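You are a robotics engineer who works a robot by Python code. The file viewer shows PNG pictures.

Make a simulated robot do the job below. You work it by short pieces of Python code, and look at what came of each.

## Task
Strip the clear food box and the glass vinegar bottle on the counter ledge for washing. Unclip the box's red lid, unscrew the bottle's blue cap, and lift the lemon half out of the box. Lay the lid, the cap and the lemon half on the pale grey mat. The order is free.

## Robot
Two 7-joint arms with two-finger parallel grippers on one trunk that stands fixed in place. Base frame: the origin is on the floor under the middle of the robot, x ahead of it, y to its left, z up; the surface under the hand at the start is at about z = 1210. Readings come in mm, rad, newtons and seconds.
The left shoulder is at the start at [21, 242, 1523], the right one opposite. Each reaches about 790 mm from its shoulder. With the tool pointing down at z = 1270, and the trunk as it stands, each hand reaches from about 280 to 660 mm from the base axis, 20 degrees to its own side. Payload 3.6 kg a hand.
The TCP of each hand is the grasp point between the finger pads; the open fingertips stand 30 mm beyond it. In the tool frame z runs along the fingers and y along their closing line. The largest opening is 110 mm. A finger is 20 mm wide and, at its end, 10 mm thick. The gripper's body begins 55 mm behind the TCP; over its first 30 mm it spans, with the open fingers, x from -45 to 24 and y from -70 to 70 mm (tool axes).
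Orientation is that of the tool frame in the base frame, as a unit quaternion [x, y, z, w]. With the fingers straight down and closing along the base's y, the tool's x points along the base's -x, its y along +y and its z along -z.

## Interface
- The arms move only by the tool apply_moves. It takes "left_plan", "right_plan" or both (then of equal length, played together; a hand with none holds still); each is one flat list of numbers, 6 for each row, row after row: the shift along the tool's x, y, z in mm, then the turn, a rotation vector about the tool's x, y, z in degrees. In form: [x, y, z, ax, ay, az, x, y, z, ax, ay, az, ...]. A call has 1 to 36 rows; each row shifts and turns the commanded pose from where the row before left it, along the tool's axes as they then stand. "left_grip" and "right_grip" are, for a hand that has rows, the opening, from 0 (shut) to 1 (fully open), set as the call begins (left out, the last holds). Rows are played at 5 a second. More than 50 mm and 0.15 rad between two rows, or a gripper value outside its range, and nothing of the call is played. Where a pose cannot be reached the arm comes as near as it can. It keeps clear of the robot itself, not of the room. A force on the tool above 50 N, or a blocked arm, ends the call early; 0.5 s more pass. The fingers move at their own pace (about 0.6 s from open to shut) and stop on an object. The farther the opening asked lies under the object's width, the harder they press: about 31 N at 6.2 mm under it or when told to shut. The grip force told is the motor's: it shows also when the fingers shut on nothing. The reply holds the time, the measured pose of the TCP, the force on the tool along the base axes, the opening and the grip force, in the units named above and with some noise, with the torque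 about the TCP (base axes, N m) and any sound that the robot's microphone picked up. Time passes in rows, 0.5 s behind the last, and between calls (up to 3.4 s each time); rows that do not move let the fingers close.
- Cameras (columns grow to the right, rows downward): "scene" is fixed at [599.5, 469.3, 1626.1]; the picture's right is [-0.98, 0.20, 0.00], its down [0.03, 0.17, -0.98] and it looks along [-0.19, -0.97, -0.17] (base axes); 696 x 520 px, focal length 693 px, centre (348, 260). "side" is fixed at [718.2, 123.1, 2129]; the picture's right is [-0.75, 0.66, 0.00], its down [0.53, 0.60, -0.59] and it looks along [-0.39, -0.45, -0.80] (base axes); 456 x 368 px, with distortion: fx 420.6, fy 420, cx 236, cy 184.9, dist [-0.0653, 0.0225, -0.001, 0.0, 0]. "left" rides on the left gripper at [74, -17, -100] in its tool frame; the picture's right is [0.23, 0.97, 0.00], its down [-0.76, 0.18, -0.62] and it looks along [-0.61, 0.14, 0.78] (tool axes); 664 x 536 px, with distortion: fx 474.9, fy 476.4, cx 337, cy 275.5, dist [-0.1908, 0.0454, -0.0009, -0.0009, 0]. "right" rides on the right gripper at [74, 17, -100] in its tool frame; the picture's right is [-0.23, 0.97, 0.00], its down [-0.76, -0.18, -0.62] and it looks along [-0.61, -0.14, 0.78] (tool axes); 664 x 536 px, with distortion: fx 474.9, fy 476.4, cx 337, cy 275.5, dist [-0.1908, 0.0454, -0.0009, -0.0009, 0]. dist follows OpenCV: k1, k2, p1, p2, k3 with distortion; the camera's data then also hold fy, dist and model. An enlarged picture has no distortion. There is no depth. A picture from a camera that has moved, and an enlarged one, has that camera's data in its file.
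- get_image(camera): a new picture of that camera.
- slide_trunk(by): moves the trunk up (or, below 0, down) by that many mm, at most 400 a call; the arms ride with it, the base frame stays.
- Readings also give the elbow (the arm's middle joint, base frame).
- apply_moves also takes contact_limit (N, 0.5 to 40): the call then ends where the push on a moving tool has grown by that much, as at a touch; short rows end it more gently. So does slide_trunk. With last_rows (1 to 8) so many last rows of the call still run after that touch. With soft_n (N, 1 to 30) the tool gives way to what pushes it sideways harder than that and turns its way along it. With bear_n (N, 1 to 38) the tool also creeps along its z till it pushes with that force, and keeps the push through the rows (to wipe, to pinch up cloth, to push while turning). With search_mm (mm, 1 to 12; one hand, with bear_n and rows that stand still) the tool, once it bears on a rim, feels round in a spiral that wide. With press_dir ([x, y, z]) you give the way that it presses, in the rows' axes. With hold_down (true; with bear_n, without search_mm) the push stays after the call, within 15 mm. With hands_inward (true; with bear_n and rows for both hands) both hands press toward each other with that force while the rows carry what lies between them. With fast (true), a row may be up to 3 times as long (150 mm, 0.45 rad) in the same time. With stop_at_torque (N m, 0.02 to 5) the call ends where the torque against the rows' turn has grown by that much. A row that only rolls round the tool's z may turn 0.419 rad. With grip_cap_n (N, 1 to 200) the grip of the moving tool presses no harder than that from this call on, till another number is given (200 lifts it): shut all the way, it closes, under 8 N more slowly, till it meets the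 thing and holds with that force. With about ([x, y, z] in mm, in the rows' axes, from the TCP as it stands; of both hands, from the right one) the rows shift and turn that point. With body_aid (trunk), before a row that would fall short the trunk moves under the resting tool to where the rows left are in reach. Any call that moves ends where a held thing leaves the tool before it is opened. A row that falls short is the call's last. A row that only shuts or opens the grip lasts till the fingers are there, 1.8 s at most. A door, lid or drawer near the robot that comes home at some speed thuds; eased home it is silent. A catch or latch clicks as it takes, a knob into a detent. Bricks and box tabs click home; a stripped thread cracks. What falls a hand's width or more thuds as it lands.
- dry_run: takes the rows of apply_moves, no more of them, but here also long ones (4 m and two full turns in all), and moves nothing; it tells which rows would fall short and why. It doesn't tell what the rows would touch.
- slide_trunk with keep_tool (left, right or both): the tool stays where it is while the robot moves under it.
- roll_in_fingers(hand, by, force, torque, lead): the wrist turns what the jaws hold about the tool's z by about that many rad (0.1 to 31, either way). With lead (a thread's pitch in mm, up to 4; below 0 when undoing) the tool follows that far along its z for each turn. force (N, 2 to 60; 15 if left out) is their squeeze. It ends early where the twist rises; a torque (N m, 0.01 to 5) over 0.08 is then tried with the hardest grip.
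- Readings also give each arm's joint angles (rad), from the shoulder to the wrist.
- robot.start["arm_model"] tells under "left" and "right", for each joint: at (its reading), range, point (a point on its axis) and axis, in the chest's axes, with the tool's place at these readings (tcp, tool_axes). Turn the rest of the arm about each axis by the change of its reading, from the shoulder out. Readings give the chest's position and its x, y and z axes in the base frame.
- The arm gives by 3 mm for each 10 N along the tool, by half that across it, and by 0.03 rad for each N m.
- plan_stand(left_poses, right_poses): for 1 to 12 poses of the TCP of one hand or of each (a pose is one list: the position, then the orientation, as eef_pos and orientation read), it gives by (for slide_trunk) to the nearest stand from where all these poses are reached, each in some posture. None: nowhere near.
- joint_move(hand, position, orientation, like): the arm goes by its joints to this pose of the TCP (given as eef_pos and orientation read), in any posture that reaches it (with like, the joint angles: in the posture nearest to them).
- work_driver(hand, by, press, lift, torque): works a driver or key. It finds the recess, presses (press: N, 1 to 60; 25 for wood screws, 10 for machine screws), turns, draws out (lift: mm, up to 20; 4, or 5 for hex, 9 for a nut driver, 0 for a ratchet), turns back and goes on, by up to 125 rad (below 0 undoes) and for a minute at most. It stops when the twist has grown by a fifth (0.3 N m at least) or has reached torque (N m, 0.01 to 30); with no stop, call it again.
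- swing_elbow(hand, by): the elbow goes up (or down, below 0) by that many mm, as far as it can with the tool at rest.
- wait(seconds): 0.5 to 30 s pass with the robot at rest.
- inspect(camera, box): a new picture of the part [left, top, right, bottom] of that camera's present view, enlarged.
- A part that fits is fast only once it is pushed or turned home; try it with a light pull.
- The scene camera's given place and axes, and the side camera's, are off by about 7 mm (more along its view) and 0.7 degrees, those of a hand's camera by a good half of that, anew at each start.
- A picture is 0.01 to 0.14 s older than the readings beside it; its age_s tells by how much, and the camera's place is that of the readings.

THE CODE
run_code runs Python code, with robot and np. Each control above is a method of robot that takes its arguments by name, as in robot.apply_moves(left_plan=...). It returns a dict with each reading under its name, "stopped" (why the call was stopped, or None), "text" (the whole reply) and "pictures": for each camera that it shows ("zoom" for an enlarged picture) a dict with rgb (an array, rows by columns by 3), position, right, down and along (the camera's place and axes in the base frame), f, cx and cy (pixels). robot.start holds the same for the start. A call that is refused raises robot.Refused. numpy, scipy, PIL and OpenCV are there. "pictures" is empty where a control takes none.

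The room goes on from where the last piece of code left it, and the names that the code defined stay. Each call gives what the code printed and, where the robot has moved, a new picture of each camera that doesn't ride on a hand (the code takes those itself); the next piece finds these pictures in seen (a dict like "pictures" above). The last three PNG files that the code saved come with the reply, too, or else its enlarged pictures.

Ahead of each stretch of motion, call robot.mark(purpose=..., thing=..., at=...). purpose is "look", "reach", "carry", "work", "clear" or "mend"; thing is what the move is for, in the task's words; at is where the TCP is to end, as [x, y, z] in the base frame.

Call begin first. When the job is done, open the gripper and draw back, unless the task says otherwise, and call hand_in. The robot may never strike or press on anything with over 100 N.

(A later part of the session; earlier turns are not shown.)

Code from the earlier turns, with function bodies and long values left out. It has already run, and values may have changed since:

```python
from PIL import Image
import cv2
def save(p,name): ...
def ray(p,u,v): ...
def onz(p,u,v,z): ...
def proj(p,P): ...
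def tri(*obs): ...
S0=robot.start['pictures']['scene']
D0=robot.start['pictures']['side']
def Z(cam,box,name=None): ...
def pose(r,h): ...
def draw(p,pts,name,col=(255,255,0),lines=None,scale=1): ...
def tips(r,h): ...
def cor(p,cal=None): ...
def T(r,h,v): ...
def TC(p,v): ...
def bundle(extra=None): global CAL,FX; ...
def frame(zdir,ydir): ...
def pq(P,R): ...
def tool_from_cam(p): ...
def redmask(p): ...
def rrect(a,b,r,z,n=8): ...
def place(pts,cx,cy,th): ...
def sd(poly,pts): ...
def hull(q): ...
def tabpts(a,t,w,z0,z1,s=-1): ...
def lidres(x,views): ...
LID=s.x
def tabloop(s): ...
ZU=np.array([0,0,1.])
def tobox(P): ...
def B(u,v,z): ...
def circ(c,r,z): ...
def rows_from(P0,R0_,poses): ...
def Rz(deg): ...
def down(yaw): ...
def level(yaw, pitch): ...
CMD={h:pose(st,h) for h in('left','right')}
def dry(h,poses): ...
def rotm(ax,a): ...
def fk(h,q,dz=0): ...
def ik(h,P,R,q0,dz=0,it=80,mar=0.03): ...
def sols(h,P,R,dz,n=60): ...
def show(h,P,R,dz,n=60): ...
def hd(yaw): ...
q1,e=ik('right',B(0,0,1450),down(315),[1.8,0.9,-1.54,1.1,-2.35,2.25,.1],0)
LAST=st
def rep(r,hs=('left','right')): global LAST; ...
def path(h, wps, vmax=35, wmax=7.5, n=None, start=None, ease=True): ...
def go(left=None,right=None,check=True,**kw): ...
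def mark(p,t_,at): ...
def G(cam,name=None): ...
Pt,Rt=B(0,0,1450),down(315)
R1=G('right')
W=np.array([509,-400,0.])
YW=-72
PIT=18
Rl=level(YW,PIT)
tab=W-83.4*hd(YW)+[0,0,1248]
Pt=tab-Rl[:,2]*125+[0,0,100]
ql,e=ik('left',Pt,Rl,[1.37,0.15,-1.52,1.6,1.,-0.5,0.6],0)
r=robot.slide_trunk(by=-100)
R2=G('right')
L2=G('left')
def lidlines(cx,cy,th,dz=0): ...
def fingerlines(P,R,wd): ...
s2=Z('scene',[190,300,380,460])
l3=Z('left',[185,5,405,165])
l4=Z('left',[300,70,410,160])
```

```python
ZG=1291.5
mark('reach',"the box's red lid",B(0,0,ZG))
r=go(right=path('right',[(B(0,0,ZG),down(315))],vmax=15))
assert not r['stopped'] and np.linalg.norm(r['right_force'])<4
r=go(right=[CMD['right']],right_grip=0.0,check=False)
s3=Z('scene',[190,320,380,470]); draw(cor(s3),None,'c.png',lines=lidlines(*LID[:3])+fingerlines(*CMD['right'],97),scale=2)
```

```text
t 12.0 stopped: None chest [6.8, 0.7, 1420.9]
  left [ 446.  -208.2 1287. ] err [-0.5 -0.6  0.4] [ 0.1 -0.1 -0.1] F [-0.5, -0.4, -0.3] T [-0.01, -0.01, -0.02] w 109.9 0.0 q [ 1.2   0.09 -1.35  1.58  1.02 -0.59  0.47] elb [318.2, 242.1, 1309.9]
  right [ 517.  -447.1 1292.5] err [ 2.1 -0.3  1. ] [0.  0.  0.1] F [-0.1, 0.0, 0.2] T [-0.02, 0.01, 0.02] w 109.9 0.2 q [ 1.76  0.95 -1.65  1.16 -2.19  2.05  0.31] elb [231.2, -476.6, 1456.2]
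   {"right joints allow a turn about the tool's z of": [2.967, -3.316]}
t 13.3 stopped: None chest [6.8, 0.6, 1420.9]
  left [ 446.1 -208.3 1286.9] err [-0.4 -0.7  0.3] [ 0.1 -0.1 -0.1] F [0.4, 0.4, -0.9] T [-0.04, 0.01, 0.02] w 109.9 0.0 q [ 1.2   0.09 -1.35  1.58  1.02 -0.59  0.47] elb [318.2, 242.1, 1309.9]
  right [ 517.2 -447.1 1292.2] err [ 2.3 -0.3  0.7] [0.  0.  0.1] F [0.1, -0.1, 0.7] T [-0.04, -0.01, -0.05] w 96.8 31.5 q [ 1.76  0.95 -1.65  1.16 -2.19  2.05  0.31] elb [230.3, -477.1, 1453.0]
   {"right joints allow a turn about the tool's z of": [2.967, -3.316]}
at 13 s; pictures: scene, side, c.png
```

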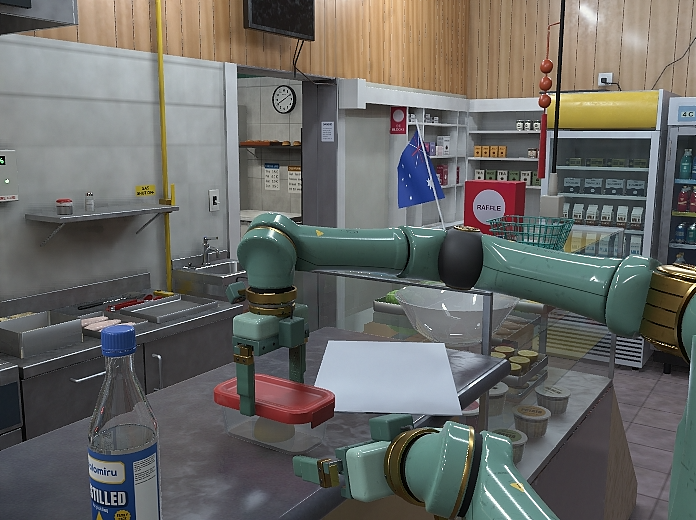

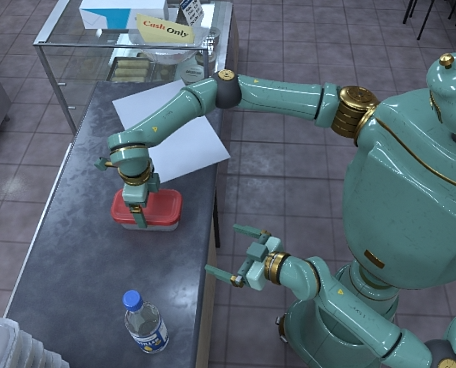

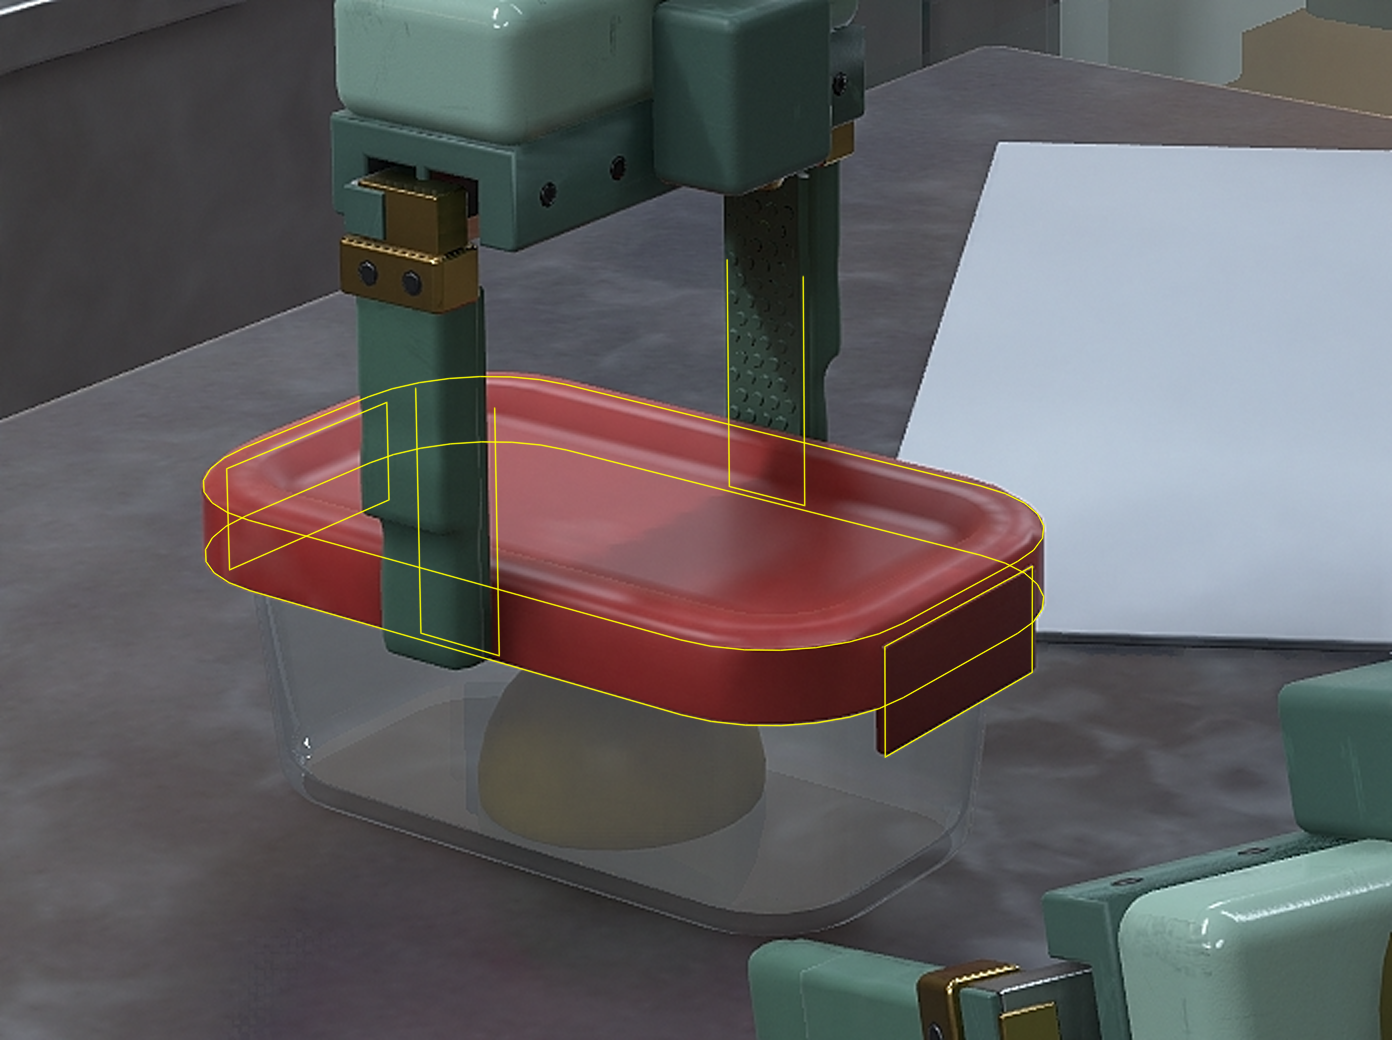

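```python
def pinchpose(W,yw,depth,zc,pit):
    R=level(yw,pit); c=np.array([W[0],W[1],zc])-(84.4-depth)*hd(yw); return c-30*R[:,2]+10*R[:,0],R
def smooth(n):
    w=np.ones(n); w[[0,-1]]=.35; w[[1,-2]]=.75; return np.cumsum(w)/w.sum()
P0=CMD['right'][0].copy(); P1=W+[0,0,ZG]
rp=[(P0+[0,0,4],down(315))]
for s_ in smooth(22): rp.append((P0+(P1-P0)*s_+[0,0,6 if s_<.97 else 4],down(315+153*s_)))
rp+=[(P1+[0,0,1.5],down(468)),(P1+[0,0,-.7],down(468))]
lp=[CMD['left']]*15+path('left',[pinchpose(W,YW,-18,1256.3,PIT)],n=10)
mark('carry',"the clear food box, its far clip turned toward the left hand",P1)
r=go(left=lp,right=rp,left_grip=0.62)
def look_tab(Wc,yw):
    global l5,s5,d5
    l5=G('left'); wd=LAST['left_width']
    ln=lidlines(Wc[0],Wc[1],np.radians(yw))
    P,R,_=tool_from_cam(l5)
    draw(cor(l5),None,'a.png',lines=ln+fingerlines(P,R,wd),scale=2)
    u,v=proj(cor(S0),Wc-60*hd(yw)+[0,0,1255])[0]; s5=Z('scene',[u-80,v-60,u+80,v+60]); draw(cor(s5),None,'b.png',lines=ln+fingerlines(*CMD['left'],wd),scale=2)
    u,v=proj(cor(D0),Wc-70*hd(yw)+[0,0,1255])[0]; d5=Z('side',[u-40,v-32,u+40,v+32]); draw(cor(d5),None,'c.png',lines=ln+fingerlines(*CMD['left'],wd),scale=3)
    print('cam tool',P)
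look_tab(W,YW)
```

```text
t 18.6 stopped: None chest [6.9, 0.4, 1420.9]
  left [ 468.7 -273.8 1256. ] err [ 1.1 -1.3 -0.1] [ 0.1 -0.1 -0.1] F [-0.1, -1.1, 0.0] T [0.01, 0.02, 0.0] w 68.5 0.0 q [ 1.23 -0.13 -1.44  1.21  1.11 -0.41  0.27] elb [315.1, 169.5, 1316.8]
  right [ 508.9 -400.3 1293. ] err [-0.1 -0.3  2.2] [-0.1 -0.1 -0. ] F [0.8, -0.6, -1.4] T [0.01, -0.03, -0.01] w 96.8 31.6 q [ 1.91  0.93 -1.89  1.32 -1.98  1.9  -2.13] elb [227.4, -472.5, 1479.3]
   {"left joints allow a turn about the tool's z of": [6.283, -2.269], "right joints allow a turn about the tool's z of": [5.411, -0.873]}
cam tool [ 467.889 -273.04  1256.442]
at 19 s; pictures: scene, side, a.png, b.png, c.png
```

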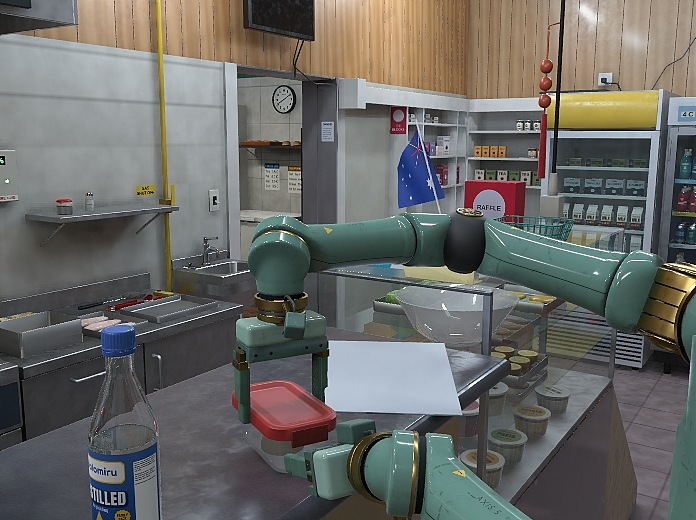

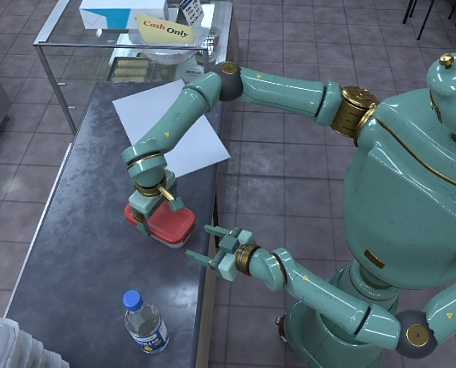

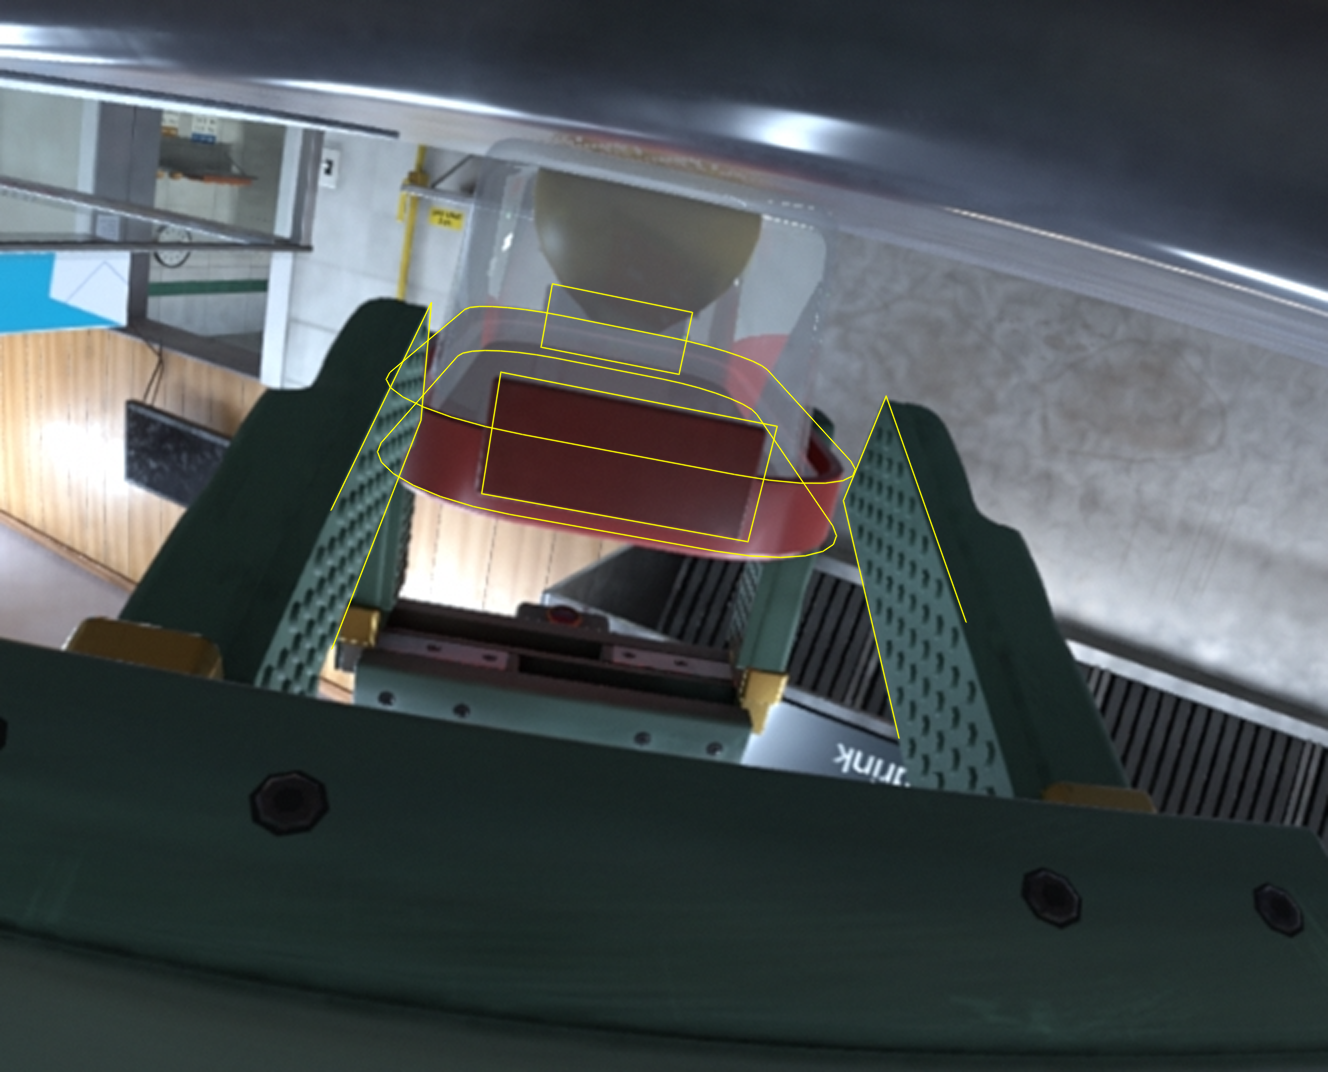

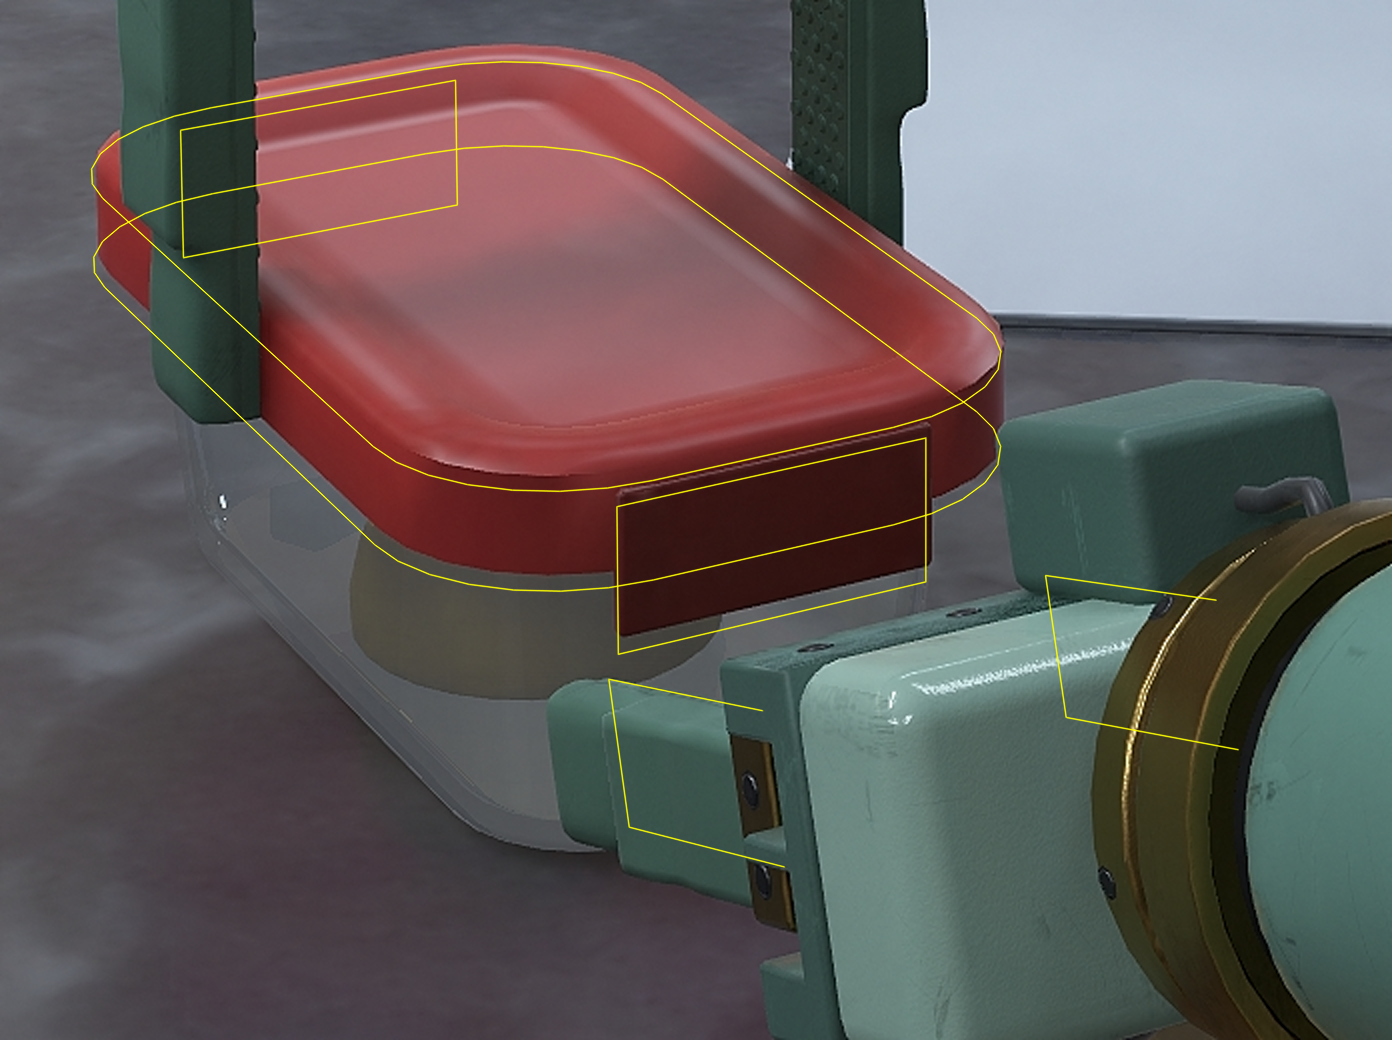

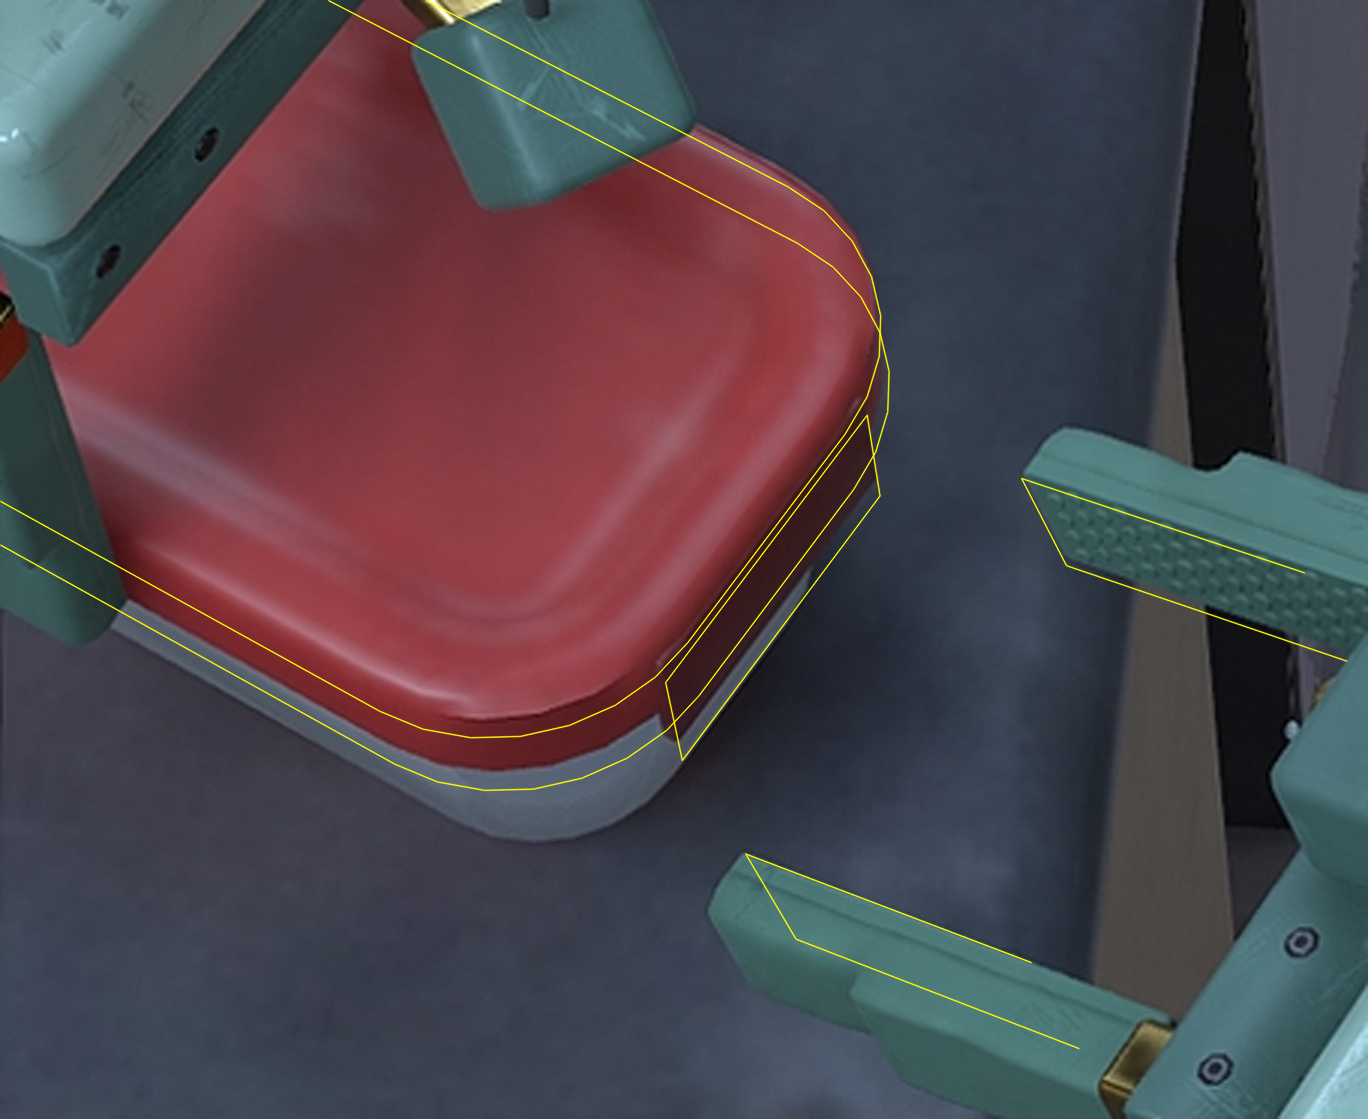

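```python
def inW(P,Wc=W,yw=YW):
    P=np.array(P)-Wc; return np.array([P@hd(yw),P@hd(yw+90),P[2]]).round(1)
cs,cd,cl=cor(s5),cor(d5),cor(l5)
for n,ob in(('bot+',[(cs,621/2,637/2),(cd,675/3,742/3),(cl,770/2,431/2)]),('top+',[(cs,619/2,492/2),(cd,659/3,661/3),(cl,741/2,545/2)]),('bot-',[(cs,932/2,565/2),(cl,495/2,378/2)]),('top-',[(cs,931/2,424/2),(cl,477/2,497/2),(cd,861/3,398/3)])):
    X,e=tri(*ob); print(n,inW(X),e)
print(inW(onz(cd,1022/3,477/3,1256.3)),inW(onz(cd,744/3,854/3,1256.3)))
R5=G('right'); draw(cor(R5),None,'a.png',lines=lidlines(W[0],W[1],np.radians(YW),1.5),scale=1); print(tool_from_cam(R5)[0])
```

```text
bot+ [ -82.8   23.5 1251.9] [0.2, 0.2, 0.4]
top+ [ -82.7   23.4 1273.8] [0.3, 0.5, 0.5]
bot- [ -83.5  -25.6 1251.9] [0.4, 0.4]
top- [ -83.   -25.6 1273.7] [0.5, 0.4, 0.2]
[-102.4  -34.4 1256.3] [-102.3   34.4 1256.3]
[ 507.355 -402.671 1292.019]
at 19 s; pictures: a.png
```

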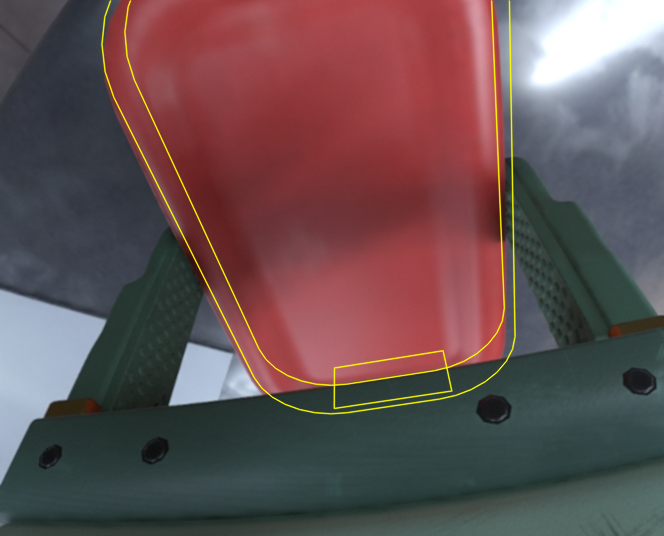

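```python
Wc=W+1.4*hd(YW)-1.05*hd(YW+90)
Pp,Rp=pinchpose(Wc,YW,6.5,1256.2,PIT)
mark('reach',"the far clip of the box's red lid",Pp)
lp=path('left',[(Pp,Rp)],n=6)
Pr=CMD['right'][0]; rp=[(Pr-[0,0,1.2],down(468))]+[(Pr-[0,0,2.3],down(468))]*5
r=go(left=lp,right=rp,left_grip=0.54,contact_limit=7)
look_tab(Wc,YW)
```

```text
t 20.2 stopped: None chest [6.4, 0.6, 1421.0]
  left [ 473.8 -298.9 1256.9] err [-0.8 -1.4  0.9] [ 0.1 -0.1 -0.1] F [0.4, 0.8, -1.1] T [0.0, 0.02, -0.04] w 58.9 0.0 q [ 1.27 -0.23 -1.49  1.05  1.25 -0.34  0.15] elb [308.4, 142.0, 1329.3]
  right [ 509.2 -400.4 1292.8] err [ 0.2 -0.4  4.3] [-0.1 -0.1 -0. ] F [0.5, -2.5, 3.0] T [0.0, 0.02, -0.05] w 96.8 30.7 q [ 1.91  0.93 -1.89  1.32 -1.98  1.9  -2.13] elb [226.0, -472.9, 1475.8]
   {"left joints allow a turn about the tool's z of": [6.283, -2.443], "right joints allow a turn about the tool's z of": [5.411, -0.873]}
cam tool [ 473.667 -299.268 1256.844]
at 20 s; pictures: scene, side, a.png, b.png, c.png
```

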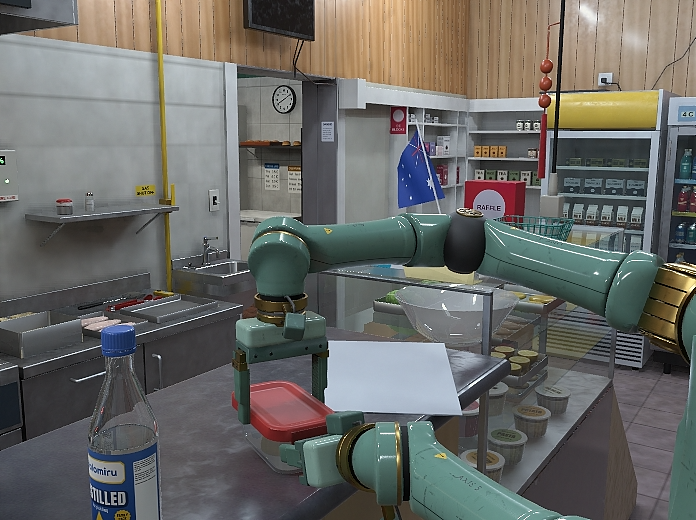

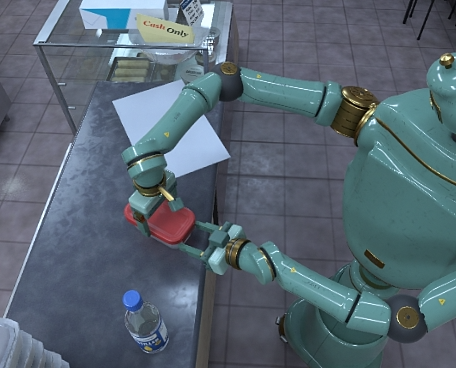

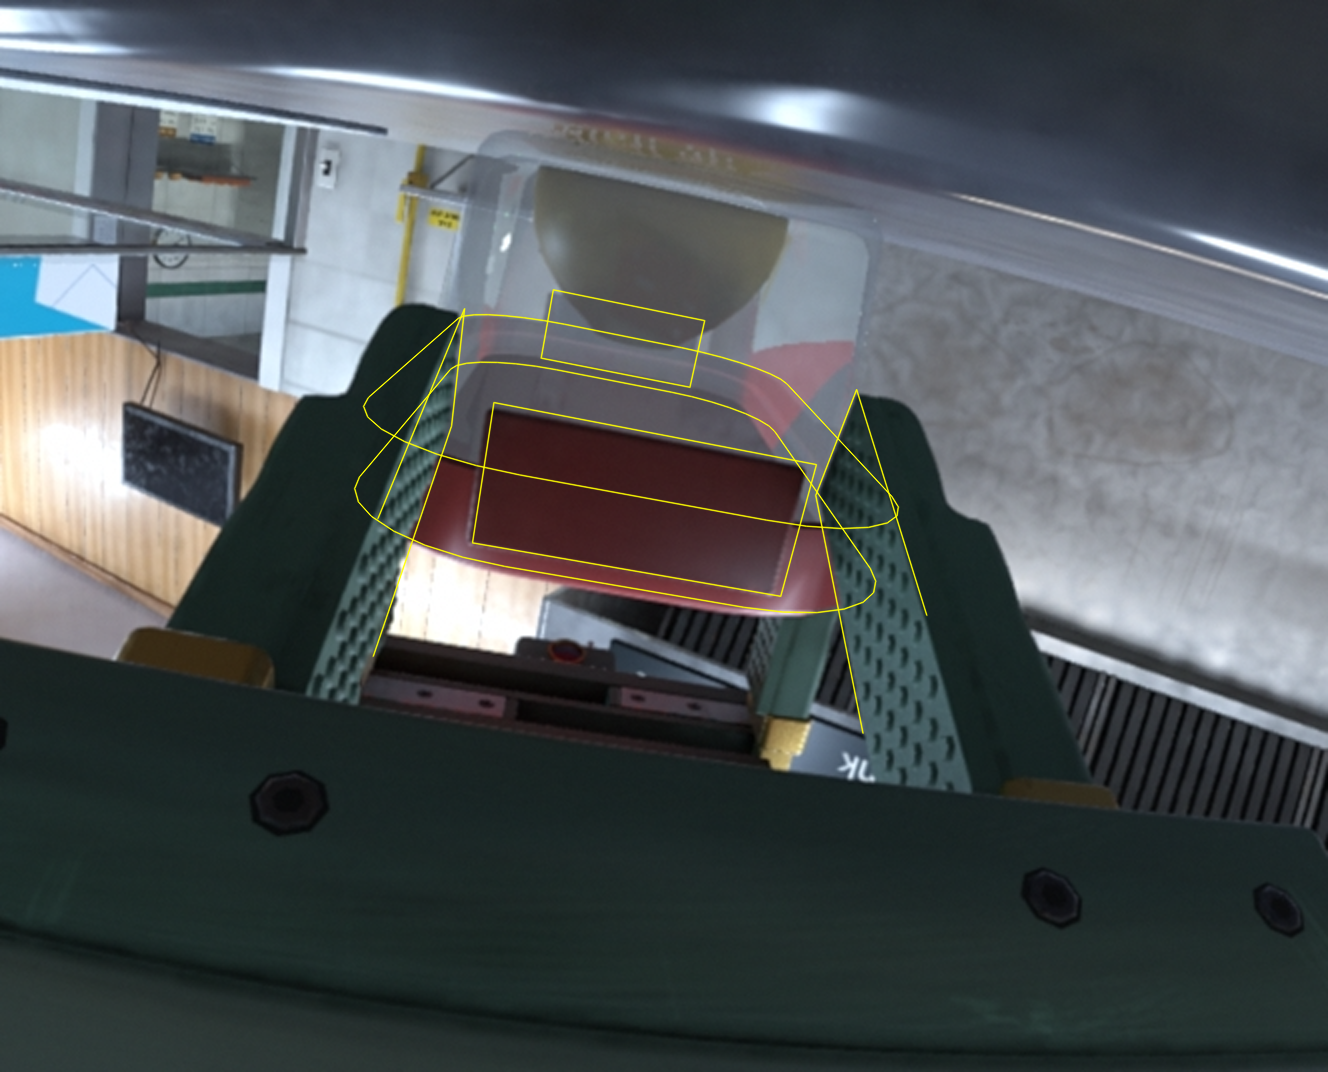

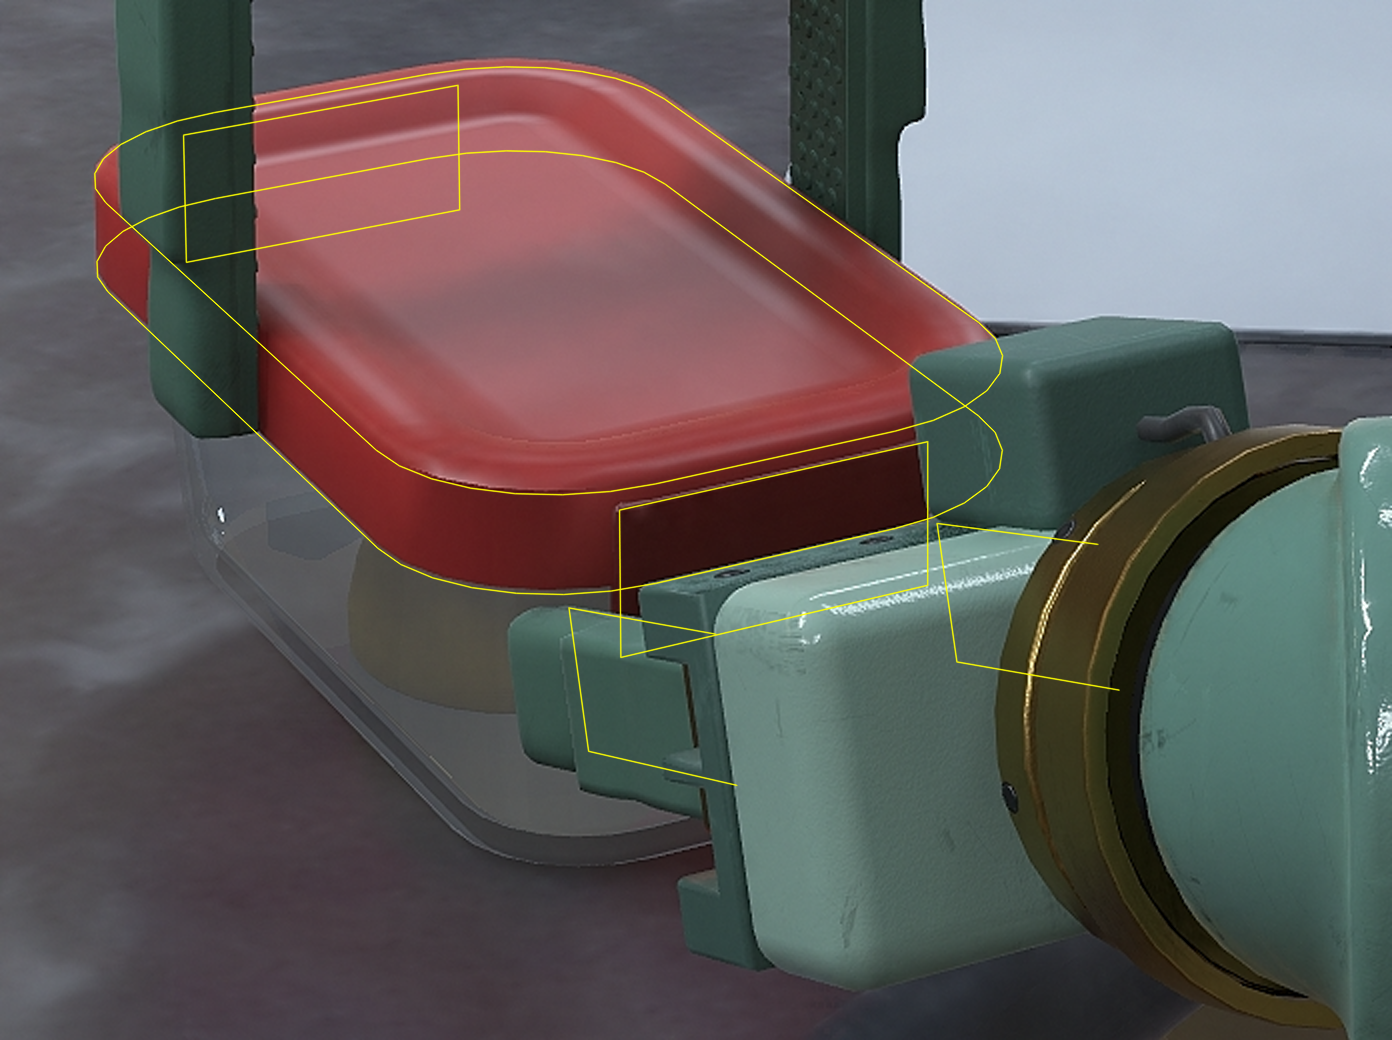

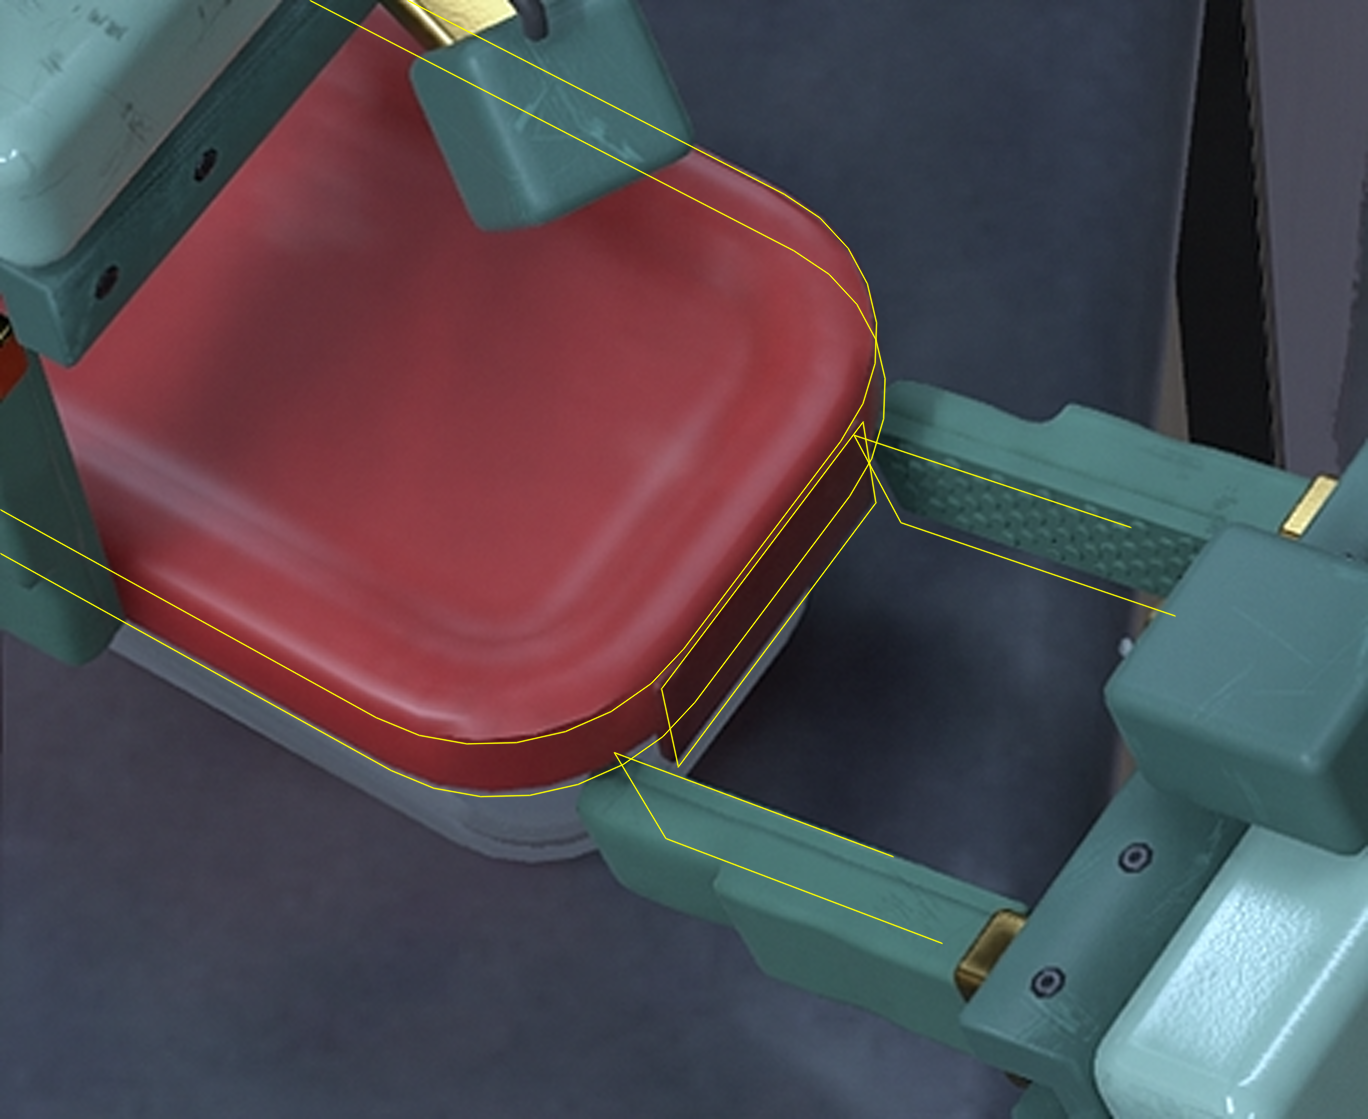

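```python
def arc(Wc,P0,R0_,angs,follow=0.22,rad=19.5):
    H=Wc-83.4*hd(YW)+[0,0,1271.5]; C0=H-[0,0,rad]; loc=R0_.T@(C0-P0); out=[]
    for a_ in angs:
        C=H+rad*(-np.sin(np.radians(a_))*hd(YW)-np.cos(np.radians(a_))*ZU); R=level(YW,PIT+follow*a_); out.append((C-R@loc,R))
    return out
lp=arc(Wc,Pp,Rp,[4,10,17,24,31,38,46,54,62,68,72])
mark('work',"unclip the far clip of the box's red lid",lp[-1][0])
r=go(left=[CMD['left']],left_grip=0.0,grip_cap_n=20,check=False)
if 44<r['left_width']<50.5:
    r=go(left=lp,contact_limit=30)
    print(r['text'])
look_tab(Wc,YW)
```

```text
t 21.1 stopped: None chest [6.6, 0.7, 1420.9]
  left [ 474.2 -299.  1256.5] err [-0.4 -1.5  0.5] [ 0.2 -0.1 -0. ] F [2.2, -0.2, -0.6] T [0.08, 0.02, 0.06] w 48.8 17.9 q [ 1.27 -0.24 -1.49  1.05  1.24 -0.34  0.16] elb [309.0, 139.3, 1331.4]
  right [ 509.2 -400.3 1292.8] err [ 0.2 -0.3  4.3] [-0.1 -0.1  0.1] F [-1.1, -0.6, 3.9] T [-0.09, -0.04, 0.09] w 96.8 31.4 q [ 1.91  0.93 -1.89  1.32 -1.98  1.9  -2.14] elb [227.9, -475.7, 1482.0]
   {"left joints allow a turn about the tool's z of": [6.283, -2.443]}
t 24.6 stopped: stopped in row 11 (left hand): the held thing left the tool; the commanded pose is now the measured one chest [6.9, 0.5, 1420.9]
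  left [ 470.5 -282.2 1273.7] err [ 1.  -0.4 -2.7] [-0.6 -0.2  0.1] F [-0.2, 0.5, 0.8] T [-0.03, 0.03, -0.01] w 6.4 0.0 q [ 1.43 -0.24 -1.49  1.09  1.47 -0.72  0.29] elb [321.3, 140.5, 1374.8]
  right [ 508.6 -400.6 1291.4] err [-0.4 -0.6  2.9] [-0.4 -0.1 -0.2] F [0.2, 0.4, -0.8] T [-0.05, -0.03, -0.02] w 96.8 30.9 q [ 1.91  0.92 -1.89  1.32 -1.99  1.9  -2.13] elb [230.1, -475.9, 1479.0]
   {"left joints allow a turn about the tool's z of": [3.316, -2.793], 'stopped in row 11 (left hand)': 'the held thing left the tool; the commanded pose is now the measured one'}
t: 24.6
left_eef_pos: [470.5, -282.2, 1273.7]
left_orientation: [0.517, 0.712, -0.279, 0.385]
left_force: [-0.2, 0.5, 0.8]
left_wrist_torque: [-0.03, 0.03, -0.01]
left_width: 6.4
left_gripper_force: 0.0
left_joint angles: [1.429, -0.237, -1.491, 1.089, 1.473, -0.716, 0.293]
left_elbow: [321.3, 140.5, 1374.8]
right_eef_pos: [508.6, -400.6, 1291.4]
right_orientation: [0.589, 0.808, -0.002, 0.003]
right_force: [0.2, 0.4, -0.8]
right_wrist_torque: [-0.05, -0.03, -0.02]
right_width: 96.8
right_gripper_force: 30.9
right_joint angles: [1.911, 0.925, -1.89, 1.321, -1.986, 1.895, -2.128]
right_elbow: [230.1, -475.9, 1479.0]
left joints allow a turn about the tool's z of: [3.316, -2.793]
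trunk travel left (down, up): [-535.0, 228.0]
chest position: [6.9, 0.5, 1420.9]
chest axes: [[0.9998, -0.0001, -0.0186], [0.0001, 1.0, 0.0003], [0.0186, -0.0003, 0.9998]]
stopped in row 11 (left hand): the held thing left the tool; the commanded pose is now the measured one
cam tool [ 468.922 -283.512 1274.409]
at 25 s; pictures: scene, side, a.png, b.png, c.png
```

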